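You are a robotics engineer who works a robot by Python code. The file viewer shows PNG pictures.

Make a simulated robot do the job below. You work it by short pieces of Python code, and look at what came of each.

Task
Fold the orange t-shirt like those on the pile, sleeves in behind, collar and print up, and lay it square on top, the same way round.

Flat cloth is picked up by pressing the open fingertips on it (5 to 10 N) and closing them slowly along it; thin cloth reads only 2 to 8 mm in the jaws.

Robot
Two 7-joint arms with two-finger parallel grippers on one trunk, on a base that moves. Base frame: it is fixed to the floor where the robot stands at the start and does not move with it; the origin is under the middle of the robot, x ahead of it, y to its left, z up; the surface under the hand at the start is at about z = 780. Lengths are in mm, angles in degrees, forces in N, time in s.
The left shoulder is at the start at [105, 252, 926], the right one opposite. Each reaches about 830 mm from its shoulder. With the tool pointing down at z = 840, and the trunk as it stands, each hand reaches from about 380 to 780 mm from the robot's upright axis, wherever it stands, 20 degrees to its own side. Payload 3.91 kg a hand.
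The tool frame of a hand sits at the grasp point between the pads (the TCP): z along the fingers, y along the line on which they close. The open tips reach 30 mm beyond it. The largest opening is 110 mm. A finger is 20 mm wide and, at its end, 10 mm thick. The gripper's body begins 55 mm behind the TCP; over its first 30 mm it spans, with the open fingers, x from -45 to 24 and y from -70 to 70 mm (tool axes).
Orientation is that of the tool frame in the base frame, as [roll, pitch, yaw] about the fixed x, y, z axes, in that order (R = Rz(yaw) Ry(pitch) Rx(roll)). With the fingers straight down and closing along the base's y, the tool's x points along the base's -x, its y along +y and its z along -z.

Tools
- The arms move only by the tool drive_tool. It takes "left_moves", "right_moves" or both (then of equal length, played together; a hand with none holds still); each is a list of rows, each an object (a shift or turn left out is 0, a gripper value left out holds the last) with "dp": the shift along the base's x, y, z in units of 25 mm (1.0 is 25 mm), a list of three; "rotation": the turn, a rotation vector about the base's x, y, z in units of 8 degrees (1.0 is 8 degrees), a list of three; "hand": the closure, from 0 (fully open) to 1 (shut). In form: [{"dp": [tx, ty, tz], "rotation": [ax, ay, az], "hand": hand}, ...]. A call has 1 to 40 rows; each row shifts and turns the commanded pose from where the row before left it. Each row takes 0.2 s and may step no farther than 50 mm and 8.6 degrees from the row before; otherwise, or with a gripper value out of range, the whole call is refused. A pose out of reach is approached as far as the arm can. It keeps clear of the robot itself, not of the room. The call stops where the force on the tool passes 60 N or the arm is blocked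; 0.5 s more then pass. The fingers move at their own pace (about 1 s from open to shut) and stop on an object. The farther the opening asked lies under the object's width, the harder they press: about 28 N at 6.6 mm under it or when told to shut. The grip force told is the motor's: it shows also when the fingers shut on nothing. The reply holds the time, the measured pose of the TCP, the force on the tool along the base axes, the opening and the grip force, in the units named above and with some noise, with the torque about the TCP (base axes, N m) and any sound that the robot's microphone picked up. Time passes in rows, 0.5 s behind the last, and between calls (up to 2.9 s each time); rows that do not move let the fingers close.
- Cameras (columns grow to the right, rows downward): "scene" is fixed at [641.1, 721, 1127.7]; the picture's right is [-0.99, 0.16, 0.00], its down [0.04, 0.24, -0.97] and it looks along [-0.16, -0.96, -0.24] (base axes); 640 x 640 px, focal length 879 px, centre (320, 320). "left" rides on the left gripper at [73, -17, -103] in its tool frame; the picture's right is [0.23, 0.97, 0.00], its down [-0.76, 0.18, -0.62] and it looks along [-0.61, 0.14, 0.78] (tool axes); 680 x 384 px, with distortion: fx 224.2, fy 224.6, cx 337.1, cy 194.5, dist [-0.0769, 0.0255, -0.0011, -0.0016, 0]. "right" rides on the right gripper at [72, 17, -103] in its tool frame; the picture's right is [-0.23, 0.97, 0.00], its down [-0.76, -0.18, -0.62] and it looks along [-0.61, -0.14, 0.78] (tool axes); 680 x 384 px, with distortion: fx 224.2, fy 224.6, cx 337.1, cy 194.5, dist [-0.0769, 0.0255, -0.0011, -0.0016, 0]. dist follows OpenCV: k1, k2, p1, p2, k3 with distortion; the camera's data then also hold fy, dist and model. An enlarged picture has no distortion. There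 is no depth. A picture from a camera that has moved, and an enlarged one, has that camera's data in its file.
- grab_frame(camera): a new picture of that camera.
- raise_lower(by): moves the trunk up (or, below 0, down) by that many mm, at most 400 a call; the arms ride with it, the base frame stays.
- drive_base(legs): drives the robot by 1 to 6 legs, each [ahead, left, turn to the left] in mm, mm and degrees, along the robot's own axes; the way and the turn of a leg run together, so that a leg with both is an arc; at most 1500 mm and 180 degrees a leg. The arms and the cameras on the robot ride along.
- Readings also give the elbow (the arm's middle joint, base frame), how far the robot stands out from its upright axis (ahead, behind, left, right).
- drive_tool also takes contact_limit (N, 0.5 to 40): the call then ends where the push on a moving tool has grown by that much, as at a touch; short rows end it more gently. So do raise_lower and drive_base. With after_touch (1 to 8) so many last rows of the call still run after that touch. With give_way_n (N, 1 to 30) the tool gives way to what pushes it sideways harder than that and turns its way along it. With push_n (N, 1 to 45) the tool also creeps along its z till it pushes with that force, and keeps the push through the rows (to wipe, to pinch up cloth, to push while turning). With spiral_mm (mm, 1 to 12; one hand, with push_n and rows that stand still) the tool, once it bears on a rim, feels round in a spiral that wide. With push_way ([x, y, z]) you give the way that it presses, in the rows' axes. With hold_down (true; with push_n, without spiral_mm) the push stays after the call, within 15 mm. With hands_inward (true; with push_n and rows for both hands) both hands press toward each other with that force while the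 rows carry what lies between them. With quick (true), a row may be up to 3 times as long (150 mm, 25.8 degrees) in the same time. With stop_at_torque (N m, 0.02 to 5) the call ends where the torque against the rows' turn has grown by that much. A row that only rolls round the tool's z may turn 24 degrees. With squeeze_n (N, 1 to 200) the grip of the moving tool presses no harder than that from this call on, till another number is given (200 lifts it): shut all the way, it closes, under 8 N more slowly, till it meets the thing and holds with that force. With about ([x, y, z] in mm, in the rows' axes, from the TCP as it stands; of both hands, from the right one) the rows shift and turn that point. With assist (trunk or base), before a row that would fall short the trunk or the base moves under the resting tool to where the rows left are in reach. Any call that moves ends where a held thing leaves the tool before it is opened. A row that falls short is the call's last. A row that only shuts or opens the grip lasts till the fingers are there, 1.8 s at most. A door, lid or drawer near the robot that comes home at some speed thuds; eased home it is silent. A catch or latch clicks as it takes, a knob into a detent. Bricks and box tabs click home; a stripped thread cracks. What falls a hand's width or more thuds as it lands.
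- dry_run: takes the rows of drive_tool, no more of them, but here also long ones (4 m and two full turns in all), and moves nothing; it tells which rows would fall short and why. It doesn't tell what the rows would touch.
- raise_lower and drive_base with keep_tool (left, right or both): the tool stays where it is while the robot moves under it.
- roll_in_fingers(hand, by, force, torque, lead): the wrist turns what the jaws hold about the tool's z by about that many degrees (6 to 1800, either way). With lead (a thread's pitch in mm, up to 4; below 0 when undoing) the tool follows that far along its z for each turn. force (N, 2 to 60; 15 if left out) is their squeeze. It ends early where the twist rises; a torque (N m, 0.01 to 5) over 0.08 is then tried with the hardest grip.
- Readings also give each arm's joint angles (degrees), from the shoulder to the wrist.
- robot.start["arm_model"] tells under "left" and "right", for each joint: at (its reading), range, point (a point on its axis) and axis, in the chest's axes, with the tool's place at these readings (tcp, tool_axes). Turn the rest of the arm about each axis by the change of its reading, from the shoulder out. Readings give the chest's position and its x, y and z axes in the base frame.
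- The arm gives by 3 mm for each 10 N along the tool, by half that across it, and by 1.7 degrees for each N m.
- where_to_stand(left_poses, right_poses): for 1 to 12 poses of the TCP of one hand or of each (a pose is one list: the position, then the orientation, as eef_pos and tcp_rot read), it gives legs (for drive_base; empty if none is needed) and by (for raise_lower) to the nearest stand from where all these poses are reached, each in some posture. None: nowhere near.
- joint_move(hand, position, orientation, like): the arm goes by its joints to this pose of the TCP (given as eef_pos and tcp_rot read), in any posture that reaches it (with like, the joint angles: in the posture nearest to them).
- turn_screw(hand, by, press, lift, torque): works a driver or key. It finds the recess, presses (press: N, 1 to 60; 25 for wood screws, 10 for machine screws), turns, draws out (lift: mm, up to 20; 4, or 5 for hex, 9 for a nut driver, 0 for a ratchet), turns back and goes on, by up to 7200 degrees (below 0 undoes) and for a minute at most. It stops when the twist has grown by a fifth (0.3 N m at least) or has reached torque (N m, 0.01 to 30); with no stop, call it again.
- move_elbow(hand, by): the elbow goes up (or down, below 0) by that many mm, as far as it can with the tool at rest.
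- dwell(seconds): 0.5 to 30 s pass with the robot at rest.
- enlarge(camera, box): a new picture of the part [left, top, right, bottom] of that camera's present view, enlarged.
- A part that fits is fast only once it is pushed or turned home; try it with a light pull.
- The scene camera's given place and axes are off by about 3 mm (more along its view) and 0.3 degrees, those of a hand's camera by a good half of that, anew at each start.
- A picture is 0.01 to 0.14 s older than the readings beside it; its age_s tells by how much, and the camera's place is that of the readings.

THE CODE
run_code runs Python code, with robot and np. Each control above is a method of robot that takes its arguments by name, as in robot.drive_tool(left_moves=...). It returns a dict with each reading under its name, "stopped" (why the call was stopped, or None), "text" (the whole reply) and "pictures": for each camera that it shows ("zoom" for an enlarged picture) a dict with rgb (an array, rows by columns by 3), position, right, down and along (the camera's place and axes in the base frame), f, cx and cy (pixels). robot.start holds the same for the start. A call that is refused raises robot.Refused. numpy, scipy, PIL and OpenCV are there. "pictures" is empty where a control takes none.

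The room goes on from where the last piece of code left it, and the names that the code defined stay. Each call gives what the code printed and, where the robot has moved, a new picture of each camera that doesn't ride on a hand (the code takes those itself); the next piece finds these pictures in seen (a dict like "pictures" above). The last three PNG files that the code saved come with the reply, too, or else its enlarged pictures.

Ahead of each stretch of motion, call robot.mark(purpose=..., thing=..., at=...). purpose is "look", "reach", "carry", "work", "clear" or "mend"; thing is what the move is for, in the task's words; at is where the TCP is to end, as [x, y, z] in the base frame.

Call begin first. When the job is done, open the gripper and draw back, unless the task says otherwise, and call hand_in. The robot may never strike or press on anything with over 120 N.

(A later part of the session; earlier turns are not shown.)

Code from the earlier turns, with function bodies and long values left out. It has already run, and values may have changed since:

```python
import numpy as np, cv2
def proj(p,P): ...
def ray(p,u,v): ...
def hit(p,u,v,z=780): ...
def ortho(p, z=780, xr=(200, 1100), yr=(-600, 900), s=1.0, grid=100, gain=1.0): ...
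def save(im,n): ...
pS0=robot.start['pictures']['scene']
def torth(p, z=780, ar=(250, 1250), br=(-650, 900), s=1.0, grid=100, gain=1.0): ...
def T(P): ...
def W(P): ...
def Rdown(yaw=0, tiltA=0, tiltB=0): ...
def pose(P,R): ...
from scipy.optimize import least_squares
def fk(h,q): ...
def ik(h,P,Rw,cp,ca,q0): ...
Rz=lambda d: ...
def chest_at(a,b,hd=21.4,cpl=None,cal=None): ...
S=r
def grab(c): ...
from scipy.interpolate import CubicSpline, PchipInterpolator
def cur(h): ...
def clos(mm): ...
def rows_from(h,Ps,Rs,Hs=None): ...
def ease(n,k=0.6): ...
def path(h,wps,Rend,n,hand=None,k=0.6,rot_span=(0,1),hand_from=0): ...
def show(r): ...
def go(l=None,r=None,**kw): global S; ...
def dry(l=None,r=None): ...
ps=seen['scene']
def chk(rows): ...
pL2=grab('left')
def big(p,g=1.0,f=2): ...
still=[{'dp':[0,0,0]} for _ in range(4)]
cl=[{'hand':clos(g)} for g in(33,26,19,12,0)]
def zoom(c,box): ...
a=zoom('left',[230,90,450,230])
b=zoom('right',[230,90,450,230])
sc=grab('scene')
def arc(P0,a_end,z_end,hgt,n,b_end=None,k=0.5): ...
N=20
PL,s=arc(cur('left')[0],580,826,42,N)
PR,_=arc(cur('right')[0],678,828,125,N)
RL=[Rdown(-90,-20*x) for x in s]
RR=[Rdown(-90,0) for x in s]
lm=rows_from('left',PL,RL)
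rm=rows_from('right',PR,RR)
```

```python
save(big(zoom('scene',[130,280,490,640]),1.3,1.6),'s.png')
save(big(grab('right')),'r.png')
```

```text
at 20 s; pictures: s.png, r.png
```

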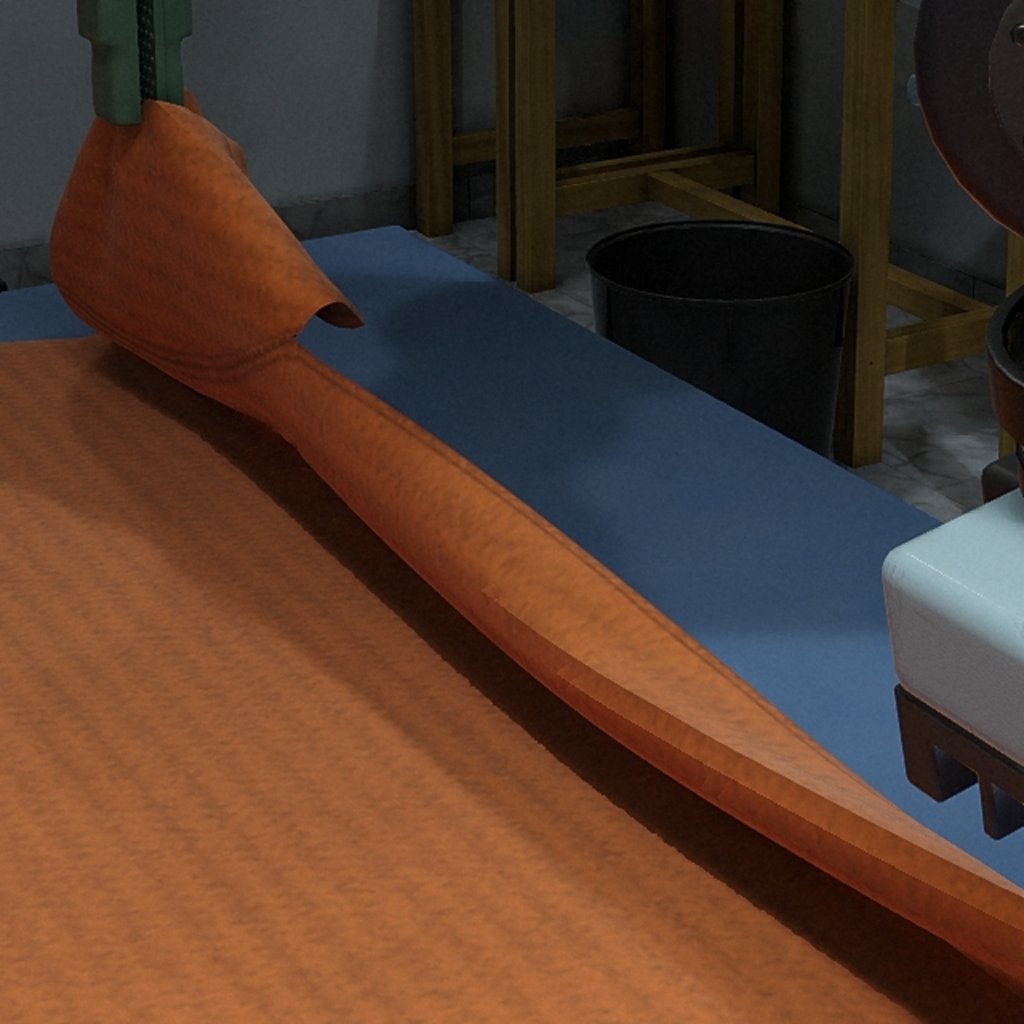

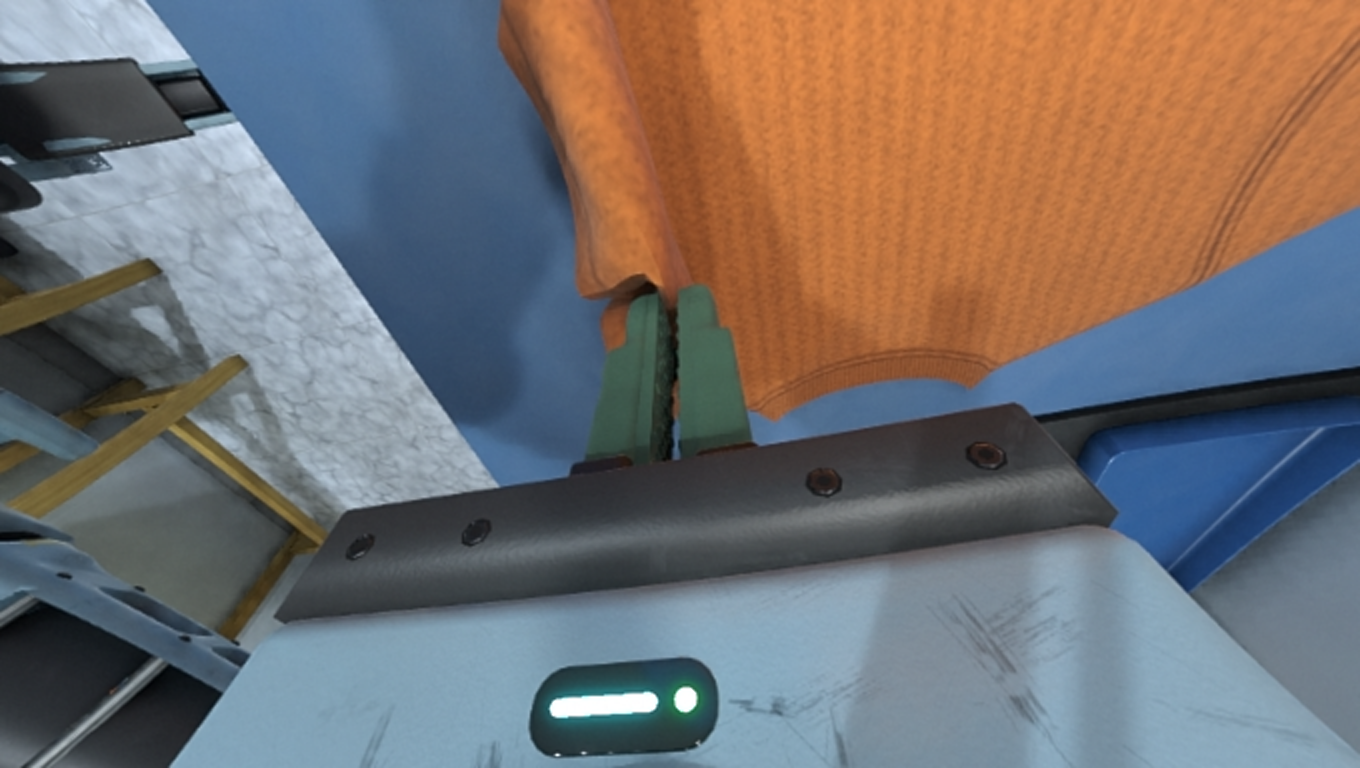

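```python
RL2=[Rdown(-90,-11-24*(i+1)/9) for i in range(9)]
PL2=PL[11:].copy(); 
# keep the fingertips (30 mm beyond the TCP) on the planned arc
tl=np.radians([11+24*(i+1)/9 for i in range(9)])
PL2[:,0]+=30*np.sin(tl)*np.linspace(.3,1,9); PL2[:,2]-=30*(1-np.cos(tl))*0.3
lm=rows_from('left',PL2,RL2); rm=rows_from('right',PR[11:],RR[11:])
dry(lm,rm)
go(lm,rm)
pL3=grab('left'); pR3=grab('right')
save(big(pL3,1.4),'l.png'); save(big(pR3),'r.png')
```

```text
every row is in reach
left [596.4 149.4 825.1] z-axis [-0.574 -0.002 -0.819] y-axis [ 0.819  0.003 -0.574] F [-0.5, -0.4, 1.1] Tq [0.05, -0.17, 0.03] gap 4.0 28.2 q [146.6, 18.5, -122.1, 47.1, 133.5, -115.1, -66.1] elb [ 411.  238. 1005.]
right [ 678.5 -359.1  829. ] z-axis [-0.     0.003 -1.   ] y-axis [ 1.     0.003 -0.   ] F [0.2, -0.6, 0.0] Tq [0.07, 0.04, 0.0] gap 4.3 2.7 q [139.6, 30.0, -91.6, 59.8, -84.1, 97.1, -59.8] elb [ 402. -488.  977.]
base [ -5.1 -95.4   0. ] 21.9 chest [ 84. -98. 939.] t 22.2 stopped None
["left joints allow a turn about the tool's z of: [100.0, -240.0]", "right joints allow a turn about the tool's z of: [230.0, -110.0]", 'stops so far: 1']
at 22 s; pictures: scene, l.png, r.png
```

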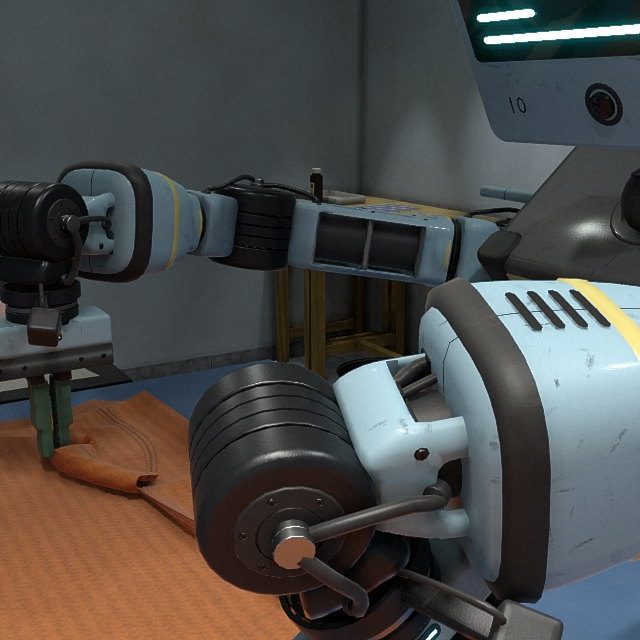

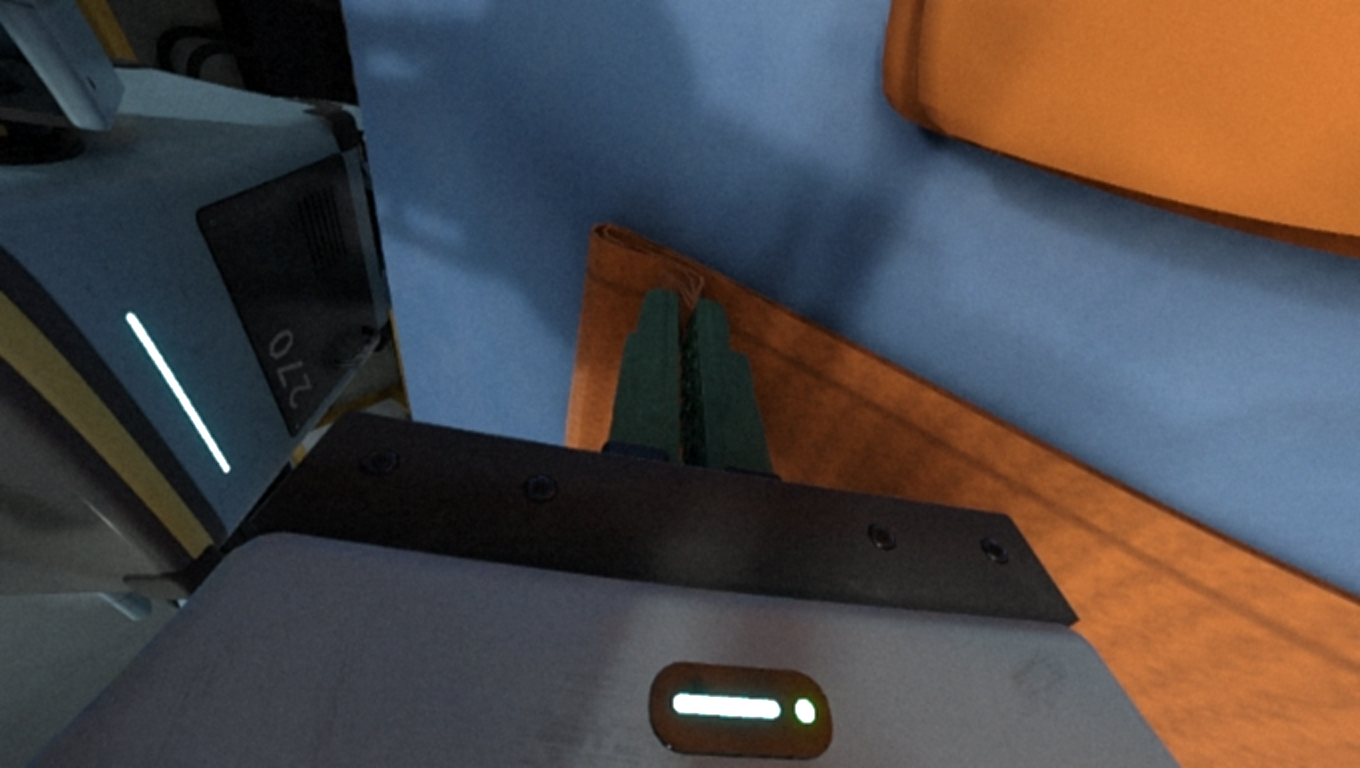

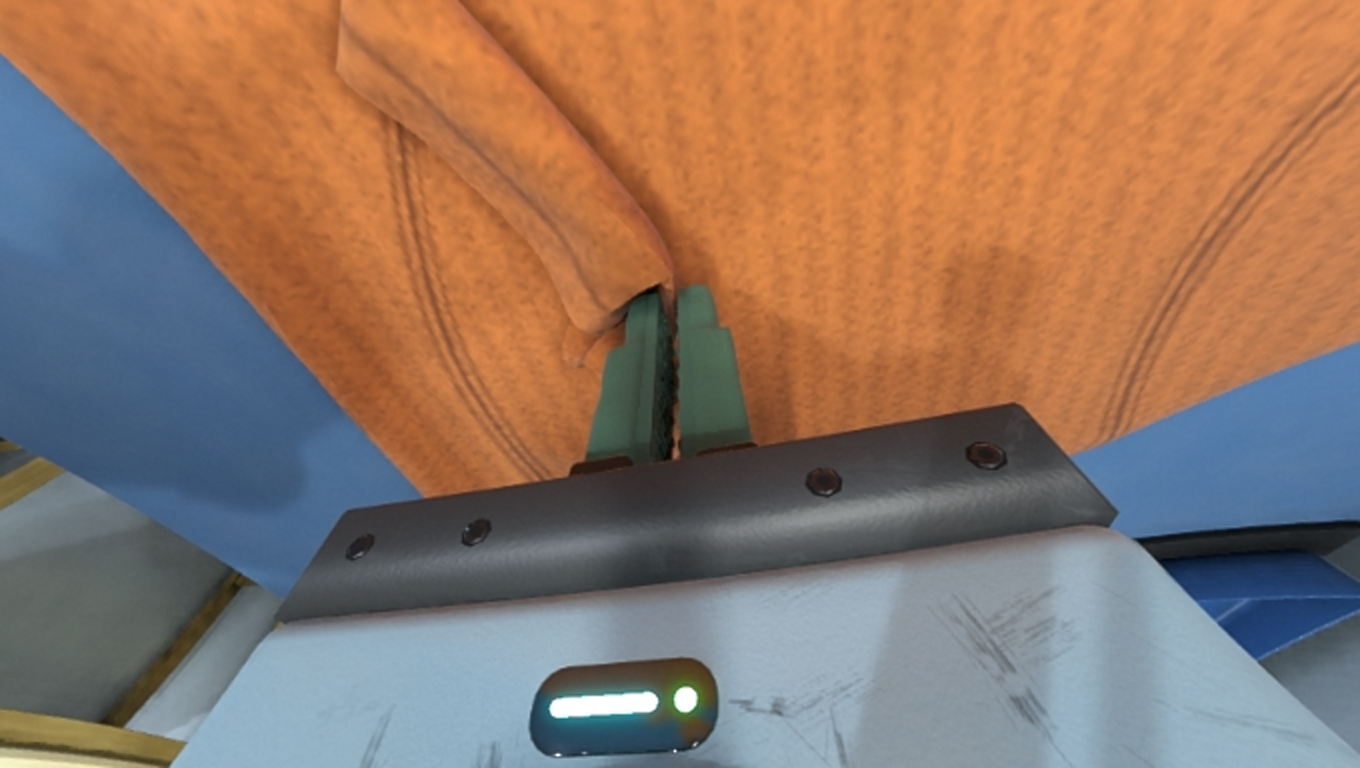

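```python
save(np.hstack([torth(pL3,z=786,ar=(400,950),br=(-150,260),s=1.6,grid=50,gain=1.6),torth(pR3,z=786,ar=(400,950),br=(-600,-200),s=1.6,grid=50)]),'o.png')
save(big(zoom('scene',[0,350,240,590]),1.3,1.5),'s.png')
```

```text
at 22 s; pictures: o.png, s.png
```

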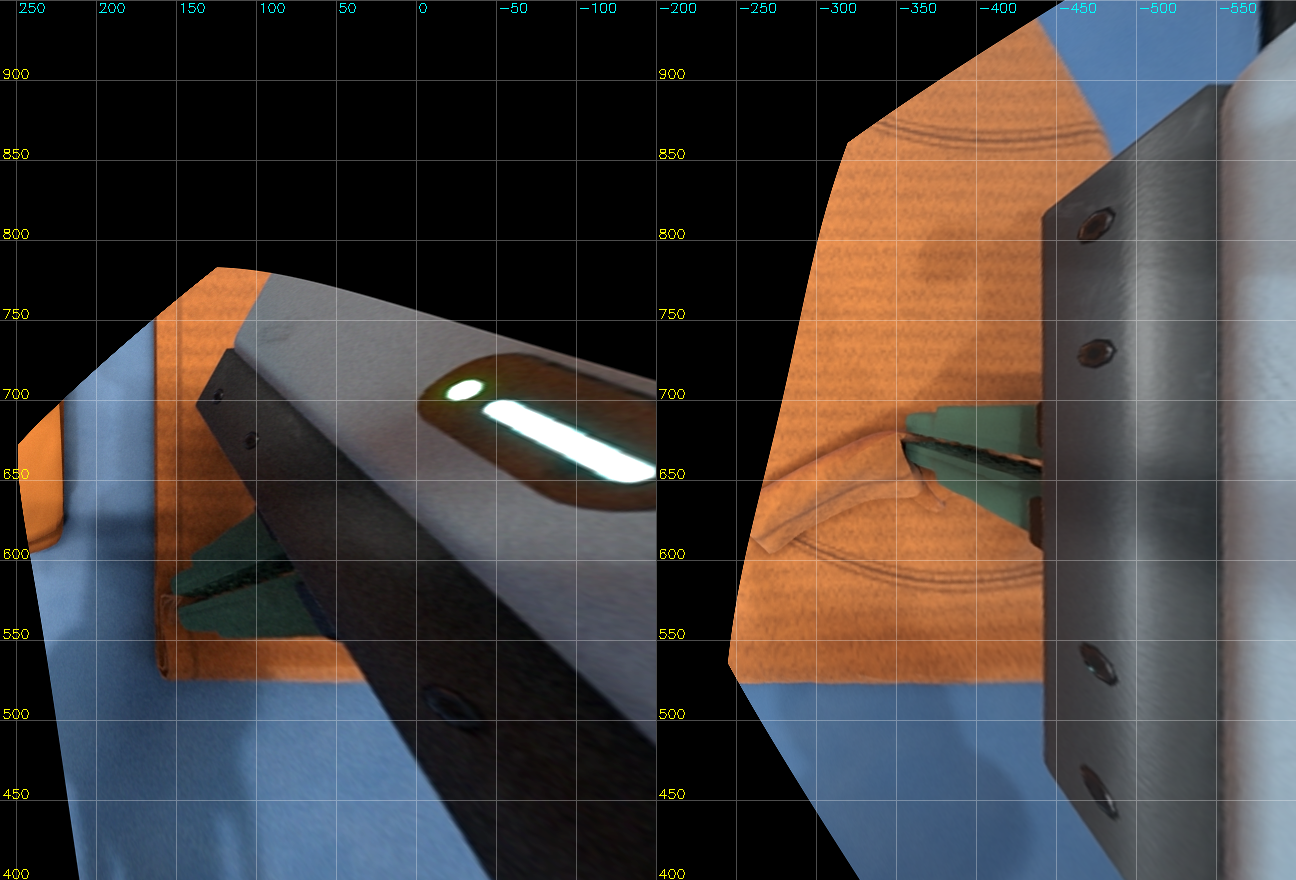

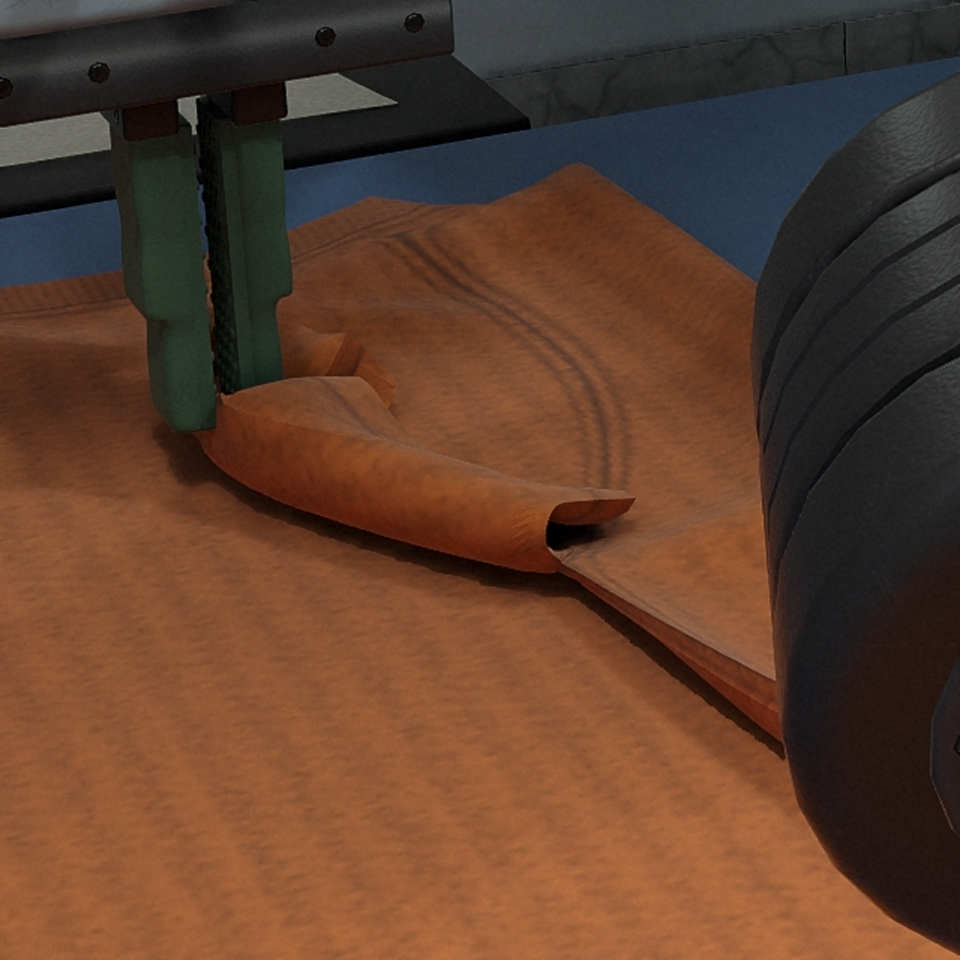

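```python
def tri(obs):
    A=np.zeros((3,3)); b=np.zeros(3)
    for p,u,v in obs:
        o,d=ray(p,u,v); M=np.eye(3)-np.outer(d,d); A+=M; b+=M@o
    P=np.linalg.solve(A,b)
    return T(P).round(), [round(float(np.hypot(*(np.array(proj(p,P))-[u,v]))),1) for p,u,v in obs]
print('strip',tri([(pL3,113.5,235),(pL2,33.5,363.5),(ps,563,326)]))
print('plate corner top right',tri([(pL3,146,218),(pL2,79,315),(ps,571,371)]))
print('handle',tri([(pL2,103,240),(ps,612,462)]))
print('plate low right',tri([(pL3,193,157),(pL2,91,217)]))
save(big(zoom('left',[0,0,260,300]),2.2,1.6),'l.png')
save(big(pL2,2.0,4)[100:1300,:1000],'l2.png')
```

```text
strip (array([ 104., -268.,  878.]), [8.1, 9.6, 8.4])
plate corner top right (array([  89., -273.,  813.]), [3.7, 5.8, 0.3])
handle (array([  44., -234.,  689.]), [5.9, 9.1])
plate low right (array([  -7., -213.,  633.]), [1.4, 2.1])
at 22 s; pictures: l.png, l2.png
```

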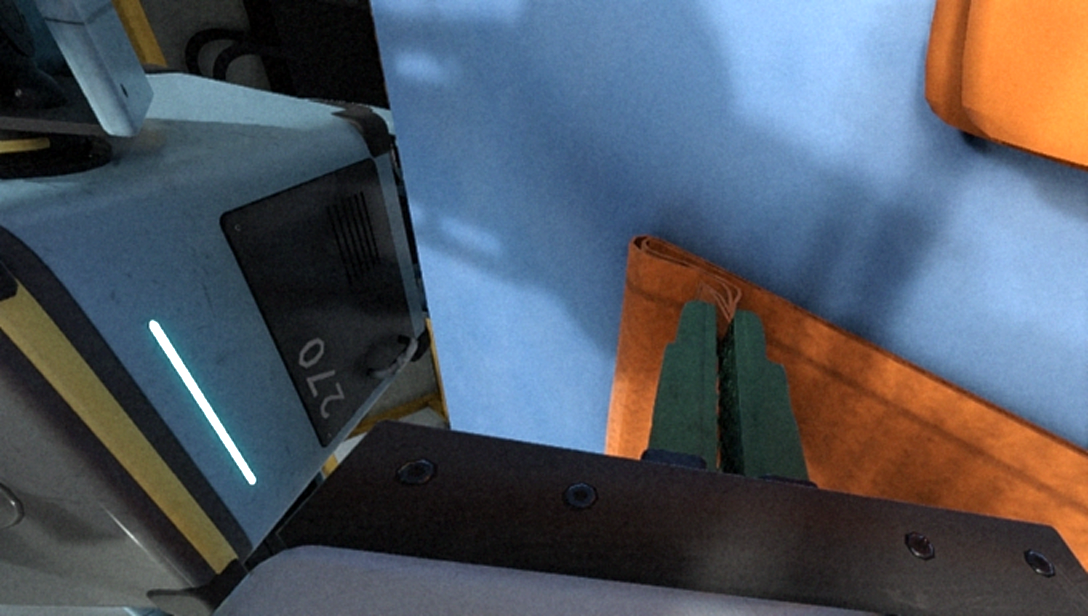

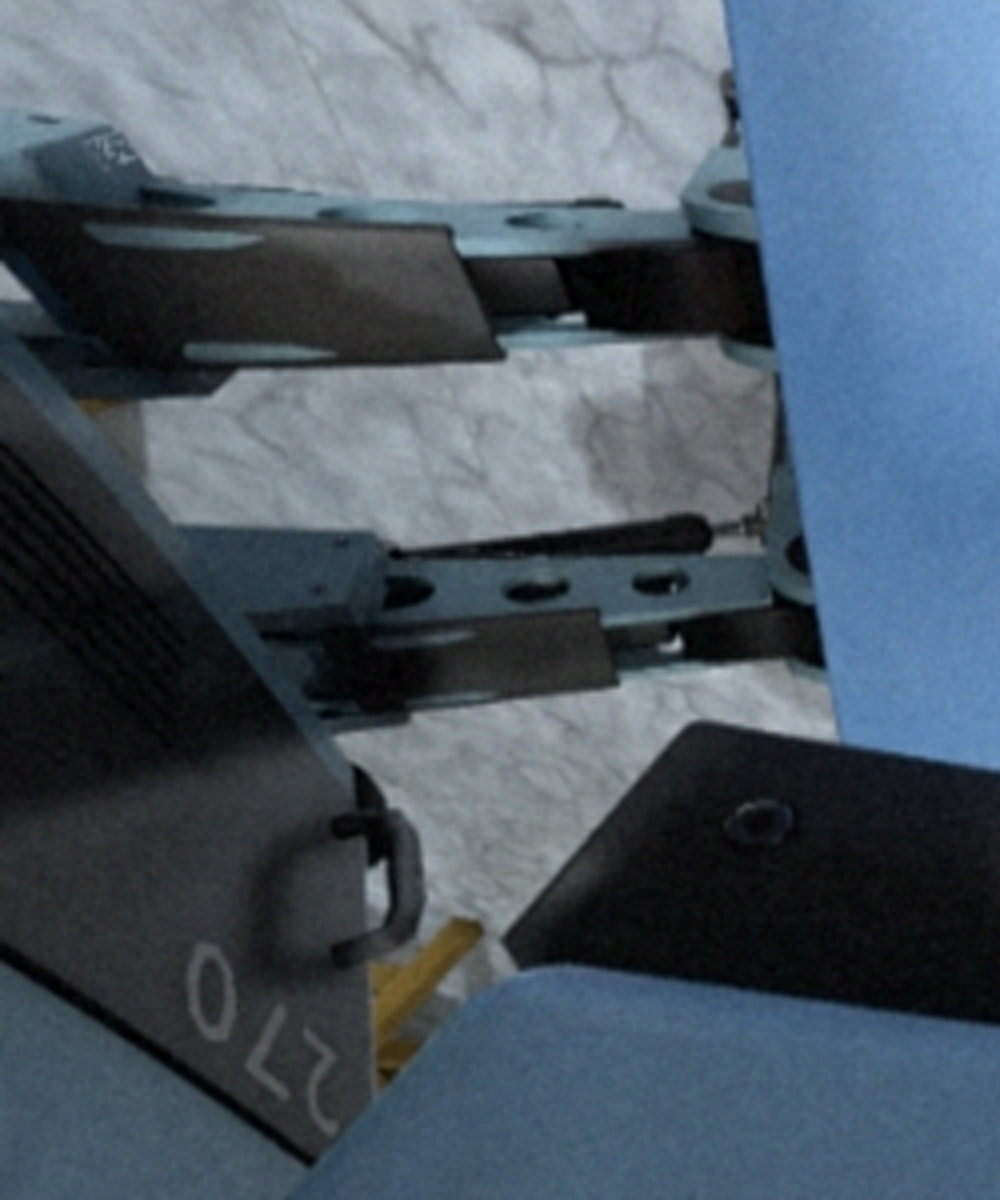

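```python
def sym(p,uv1,uv2,base=(30.0,-90.5,21.9)):
    Rb=Rz(base[2]); o0=np.array([base[0],base[1],0])
    def f(x):
        P1=o0+Rb@np.array([x[0],x[1],x[2]]); P2=o0+Rb@np.array([x[0],-x[1],x[2]])
        return np.r_[np.array(proj(p,P1))-uv1,np.array(proj(p,P2))-uv2]
    s=least_squares(f,[150,80,800]); return s.x.round(),np.abs(s.fun).max().round(1)
print('strip',sym(pL3,(65,158),(113.5,235)))
print('plate top',sym(pL3,(99,105),(146,218)))
print('plate low',sym(pL3,(170,77),(190,158)))
print('chest top',sym(pL3,(8,130),(112,275)))
# knee: thigh plate ends of both legs
print('thigh',sym(pL2,(124,114),(150,177)), sym(pL2,(180,75),(196,162)))
```

```text
strip (array([215.,  84., 897.]), np.float64(0.2))
plate top (array([155., 129., 829.]), np.float64(0.9))
plate low (array([-12., 120., 642.]), np.float64(2.1))
chest top (array([249., 141., 923.]), np.float64(4.6))
thigh (array([ 57.,  80., 524.]), np.float64(1.4)) (array([ 86., 128., 361.]), np.float64(0.0))
at 22 s; pictures: none, as the robot has not moved
```

```python
robot.mark(purpose='clear',thing='orange t-shirt, near side',at=[float(x) for x in W([720,-355,900])])
lm=[{'hand':clos(24)}]; rm=[{'hand':clos(24)}]
lm+=path('left',[(615,149,832),(640,147,860),(660,145,910)],Rdown(-80,-10),7,clos(36),rot_span=(.3,1))
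rm+=path('right',[(703,-357,830),(720,-355,850),(725,-352,910)],Rdown(-80,10),7,clos(36),rot_span=(.3,1))
print(chk(lm),chk(rm)); dry(lm,rm)
go(lm,rm)
pL4=grab('left'); pR4=grab('right')
save(np.hstack([torth(pL4,z=784,ar=(400,1100),br=(-250,300),s=1.3,grid=50,gain=1.6),torth(pR4,z=784,ar=(400,1100),br=(-600,-150),s=1.3,grid=50)]),'o.png')
```

```text
(np.float64(21.0), np.float64(7.3)) (np.float64(20.5), np.float64(3.8))
left hand would fall short: row 3 (row 3: joint 3, 6 at its end (1 is at the shoulder); short by 6.0 mm and 0.0 degrees; another posture of the arm reaches the last pose; with assist the robot looks for a place from which the rows are in reach)
left [614.4 148.8 832.2] z-axis [-0.574 -0.002 -0.819] y-axis [ 0.819  0.    -0.574] F [-0.4, -0.5, 1.0] Tq [0.05, -0.13, 0.01] gap 36.0 0.0 q [148.2, 8.4, -145.7, 33.8, 151.4, -115.3, -78.4] elb [ 419.  188. 1012.]
right [ 702.4 -357.3  829.6] z-axis [-0.     0.003 -1.   ] y-axis [ 1.     0.003 -0.   ] F [0.0, -0.7, 0.3] Tq [0.09, -0.01, 0.0] gap 36.4 0.1 q [138.8, 24.2, -92.0, 47.9, -84.7, 97.0, -65.8] elb [ 413. -456.  979.]
base [ -5.1 -95.4   0. ] 21.9 chest [ 83. -98. 942.] t 23.7 stopped None
['left hand out of reach, approached as far as the arm can: row 3 (row 3: joint 3, 6 at its end (1 is at the shoulder); short by 6.0 mm and 0.0 degrees)', "left joints allow a turn about the tool's z of: [90.0, -250.0]", "right joints allow a turn about the tool's z of: [240.0, -100.0]", 'stops so far: 1']
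at 24 s; pictures: scene, o.png
```

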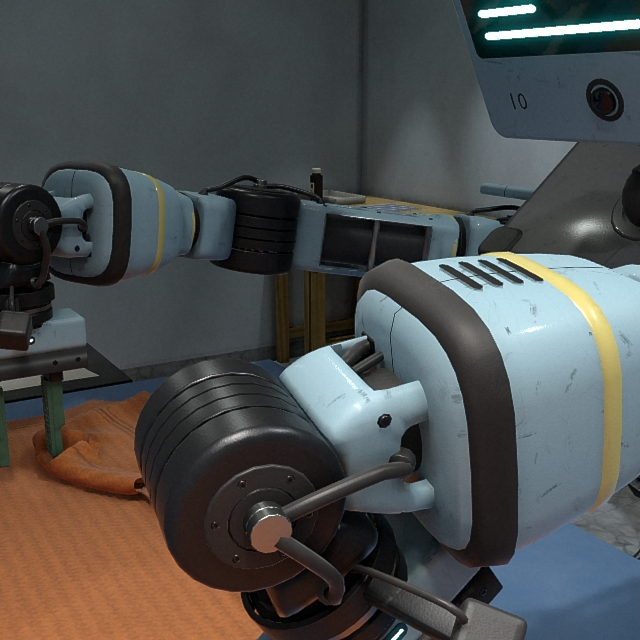

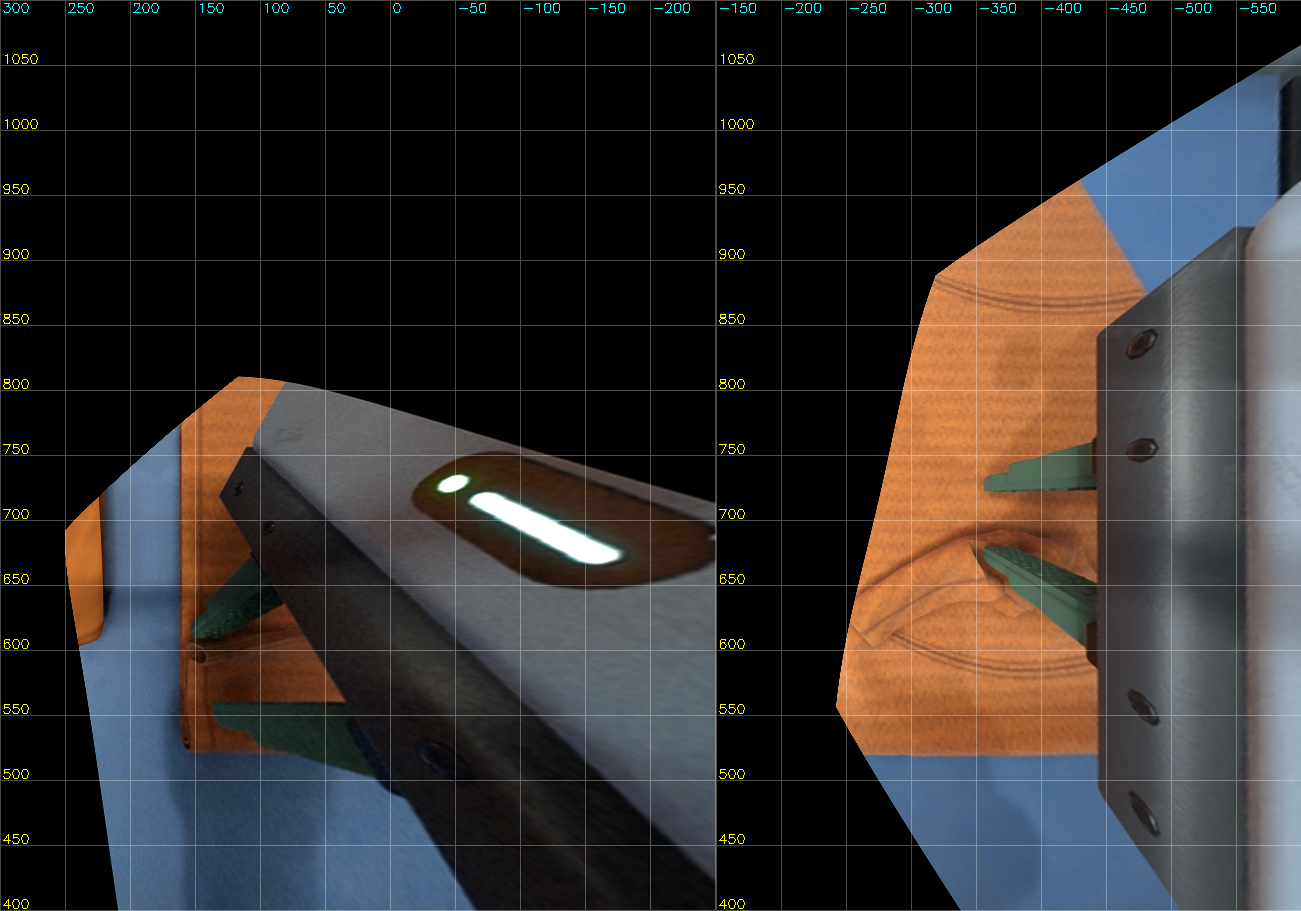

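```python
a=zoom('left',[230,60,450,230]); b=zoom('right',[130,0,450,240])
save(np.vstack([big(a,1.7,1.5),big(b,1,1.5)]),'o.png')
save(big(zoom('scene',[0,370,170,540]),1.4,1.4),'s.png')
```

```text
at 24 s; pictures: o.png, s.png
```

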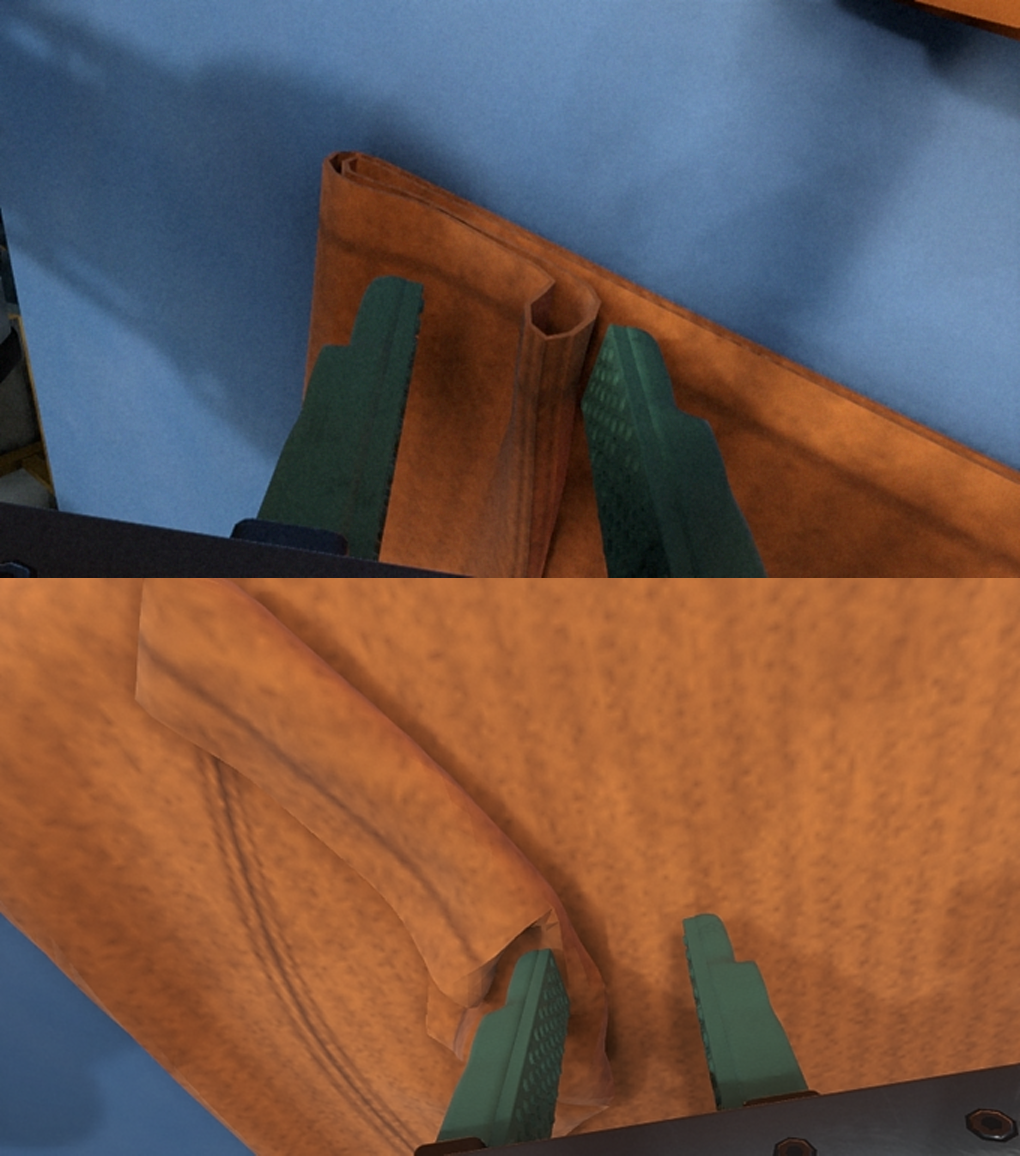

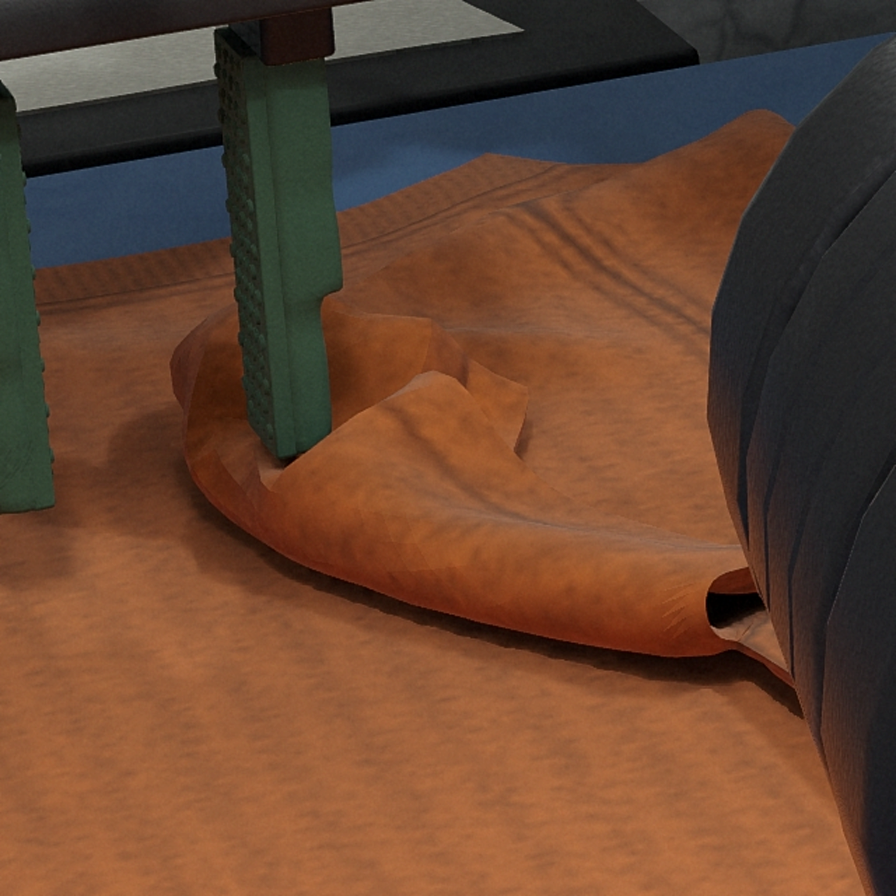

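```python
def ok(l=None,r=None):
    a={}
    if l is not None:a['left_moves']=l
    if r is not None:a['right_moves']=r
    t=robot.dry_run(**a)['text']; print(t, [chk(x) for x in (l,r) if x is not None])
    return t.startswith('every row is in reach') and all(chk(x)[0]<=50 and chk(x)[1]<=8.6 for x in (l,r) if x is not None)
lm=path('left',[(603,147,850),(575,138,875),(560,132,865)],Rdown(0,0),16,clos(26),k=.4,rot_span=(0.05,1))
rm=path('right',[(700,-356,862),(640,-345,895),(595,-335,885)],Rdown(0,0),16,clos(60),k=.4,rot_span=(0.08,1),hand_from=4)
if ok(lm,rm):
    robot.mark(purpose='reach',thing='orange t-shirt, curled cuff and hem corner',at=[float(x) for x in W([595,-335,818])])
    go(lm,rm)
    pL4=grab('left'); pR4=grab('right')
    save(np.hstack([torth(pL4,z=786,ar=(450,900),br=(-150,260),s=1.8,grid=50,gain=1.6),torth(pR4,z=788,ar=(450,900),br=(-580,-150),s=1.8,grid=50)]),'o.png')
    save(big(zoom('scene',[0,340,300,640]),1.3,1.4),'s.png')
```

```text
every row is in reach [(np.float64(6.9), np.float64(7.7)), (np.float64(13.6), np.float64(7.5))]
left [559.6 131.5 864.3] z-axis [-0.002  0.    -1.   ] y-axis [-0.  1.  0.] F [0.0, 0.2, 0.4] Tq [-0.02, 0.0, 0.0] gap 25.9 0.0 q [153.4, 41.0, -101.8, 94.1, 108.0, -92.9, 51.2] elb [ 345.  352. 1030.]
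right [ 594.9 -335.2  885.1] z-axis [ 0.007 -0.    -1.   ] y-axis [0.003 1.    0.   ] F [0.2, 0.2, 0.4] Tq [-0.03, 0.04, 0.0] gap 60.5 0.1 q [143.4, 39.0, -85.4, 84.4, -80.7, 103.9, -132.4] elb [ 372. -533.  995.]
base [ -5.1 -95.4   0. ] 21.9 chest [ 83. -98. 940.] t 27.5 stopped None
["left joints allow a turn about the tool's z of: [220.0, -120.0]", "right joints allow a turn about the tool's z of: [310.0, -40.0]", 'stops so far: 1']
at 27 s; pictures: scene, o.png, s.png
```

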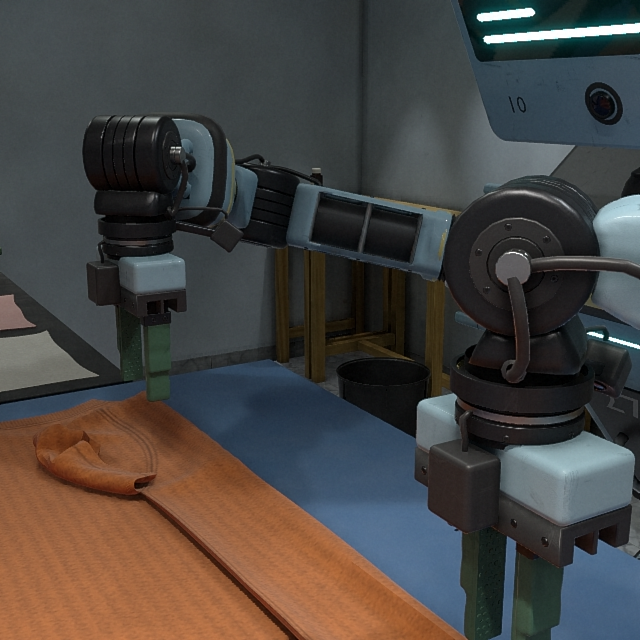

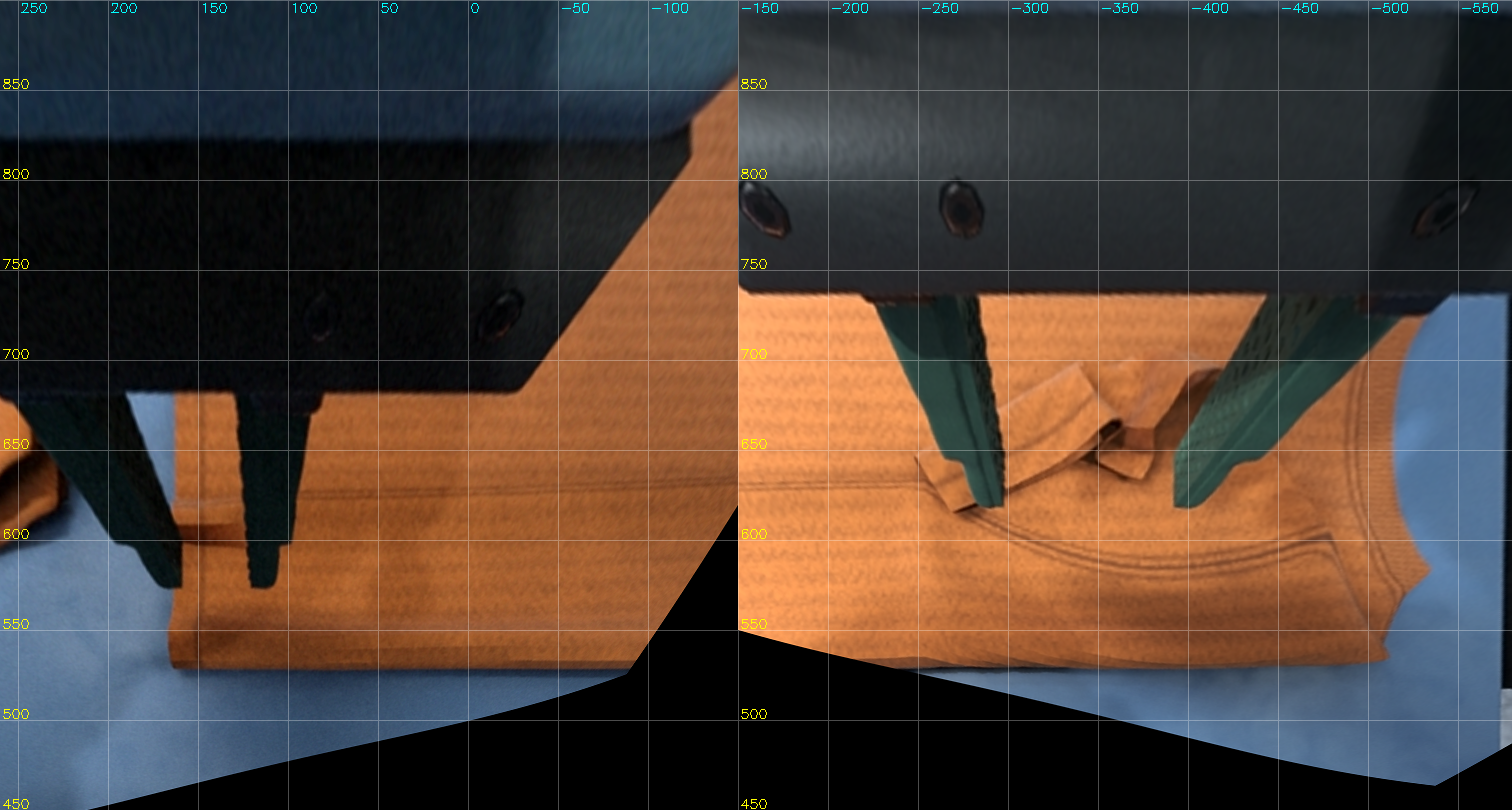

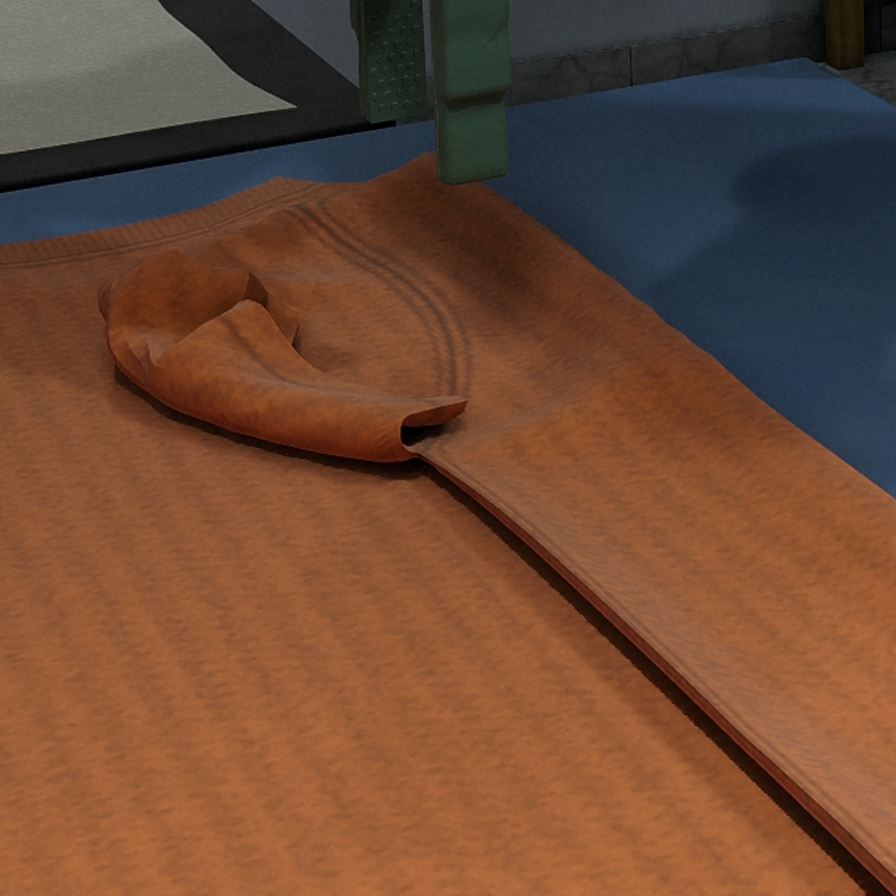

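```python
def sweep(h,tips,tilts,n,hand=None,k=.4):
    # path of the fingertip centre; tool tilted forward by tilts
    P0,R0=cur(h); t0=P0+30*T(R0.as_matrix()[:,2])
    pts=np.array([t0]+[np.array(w,float) for w in tips])
    d=np.r_[0,np.cumsum(np.linalg.norm(np.diff(pts,axis=0),axis=1)+1e-6)]; d/=d[-1]
    s=ease(n,k); Ps=PchipInterpolator(d,pts)(s); tl=PchipInterpolator(d,tilts)(s)
    Rs=[Rdown(0,t) for t in tl]
    Ps=[p-30*T(r.as_matrix()[:,2]) for p,r in zip(Ps,Rs)]
    return rows_from(h,Ps,Rs,[hand]*n)
lm=sweep('left',[(570,133,792),(582,133,787),(645,133,786),(665,133,800)],[0,0,0,5,8],16)
rm=sweep('right',[(602,-338,795),(618,-339,788),(690,-340,788),(765,-340,789),(785,-340,805)],[0,0,0,5,18,22],16)
if ok(lm,rm):
    robot.mark(purpose='work',thing='orange t-shirt, stroke the cuff and hem corner flat',at=[float(x) for x in W([775,-340,833])])
    go(lm,rm)
    pL5=grab('left'); pR5=grab('right')
    save(np.hstack([torth(pL5,z=786,ar=(450,900),br=(-150,260),s=1.8,grid=50,gain=1.6),torth(pR5,z=788,ar=(450,900),br=(-580,-150),s=1.8,grid=50)]),'o.png')
    save(big(zoom('scene',[0,340,300,640]),1.3,1.4),'s.png')
```

```text
every row is in reach [(np.float64(11.1), np.float64(1.1)), (np.float64(18.6), np.float64(3.3))]
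left [660.9 133.1 829.6] z-axis [ 0.139 -0.002 -0.99 ] y-axis [ 0.     1.    -0.002] F [-0.2, 0.0, 0.2] Tq [-0.01, -0.02, 0.0] gap 25.9 0.0 q [146.6, 32.4, -102.4, 74.7, 99.4, -84.6, 40.5] elb [ 381.  310. 1006.]
right [ 774.5 -339.7  832.8] z-axis [ 0.368  0.003 -0.93 ] y-axis [-0.007  1.    -0.   ] F [0.1, 0.2, -0.2] Tq [-0.02, 0.01, -0.01] gap 60.5 0.0 q [137.0, 22.5, -88.4, 48.0, -97.3, 78.2, -153.9] elb [ 418. -447.  967.]
base [ -5.1 -95.4   0. ] 21.9 chest [ 84. -98. 939.] t 31.2 stopped None
["left joints allow a turn about the tool's z of: [210.0, -130.0]", "right joints allow a turn about the tool's z of: [330.0, -10.0]", 'stops so far: 1']
at 31 s; pictures: scene, o.png, s.png
```

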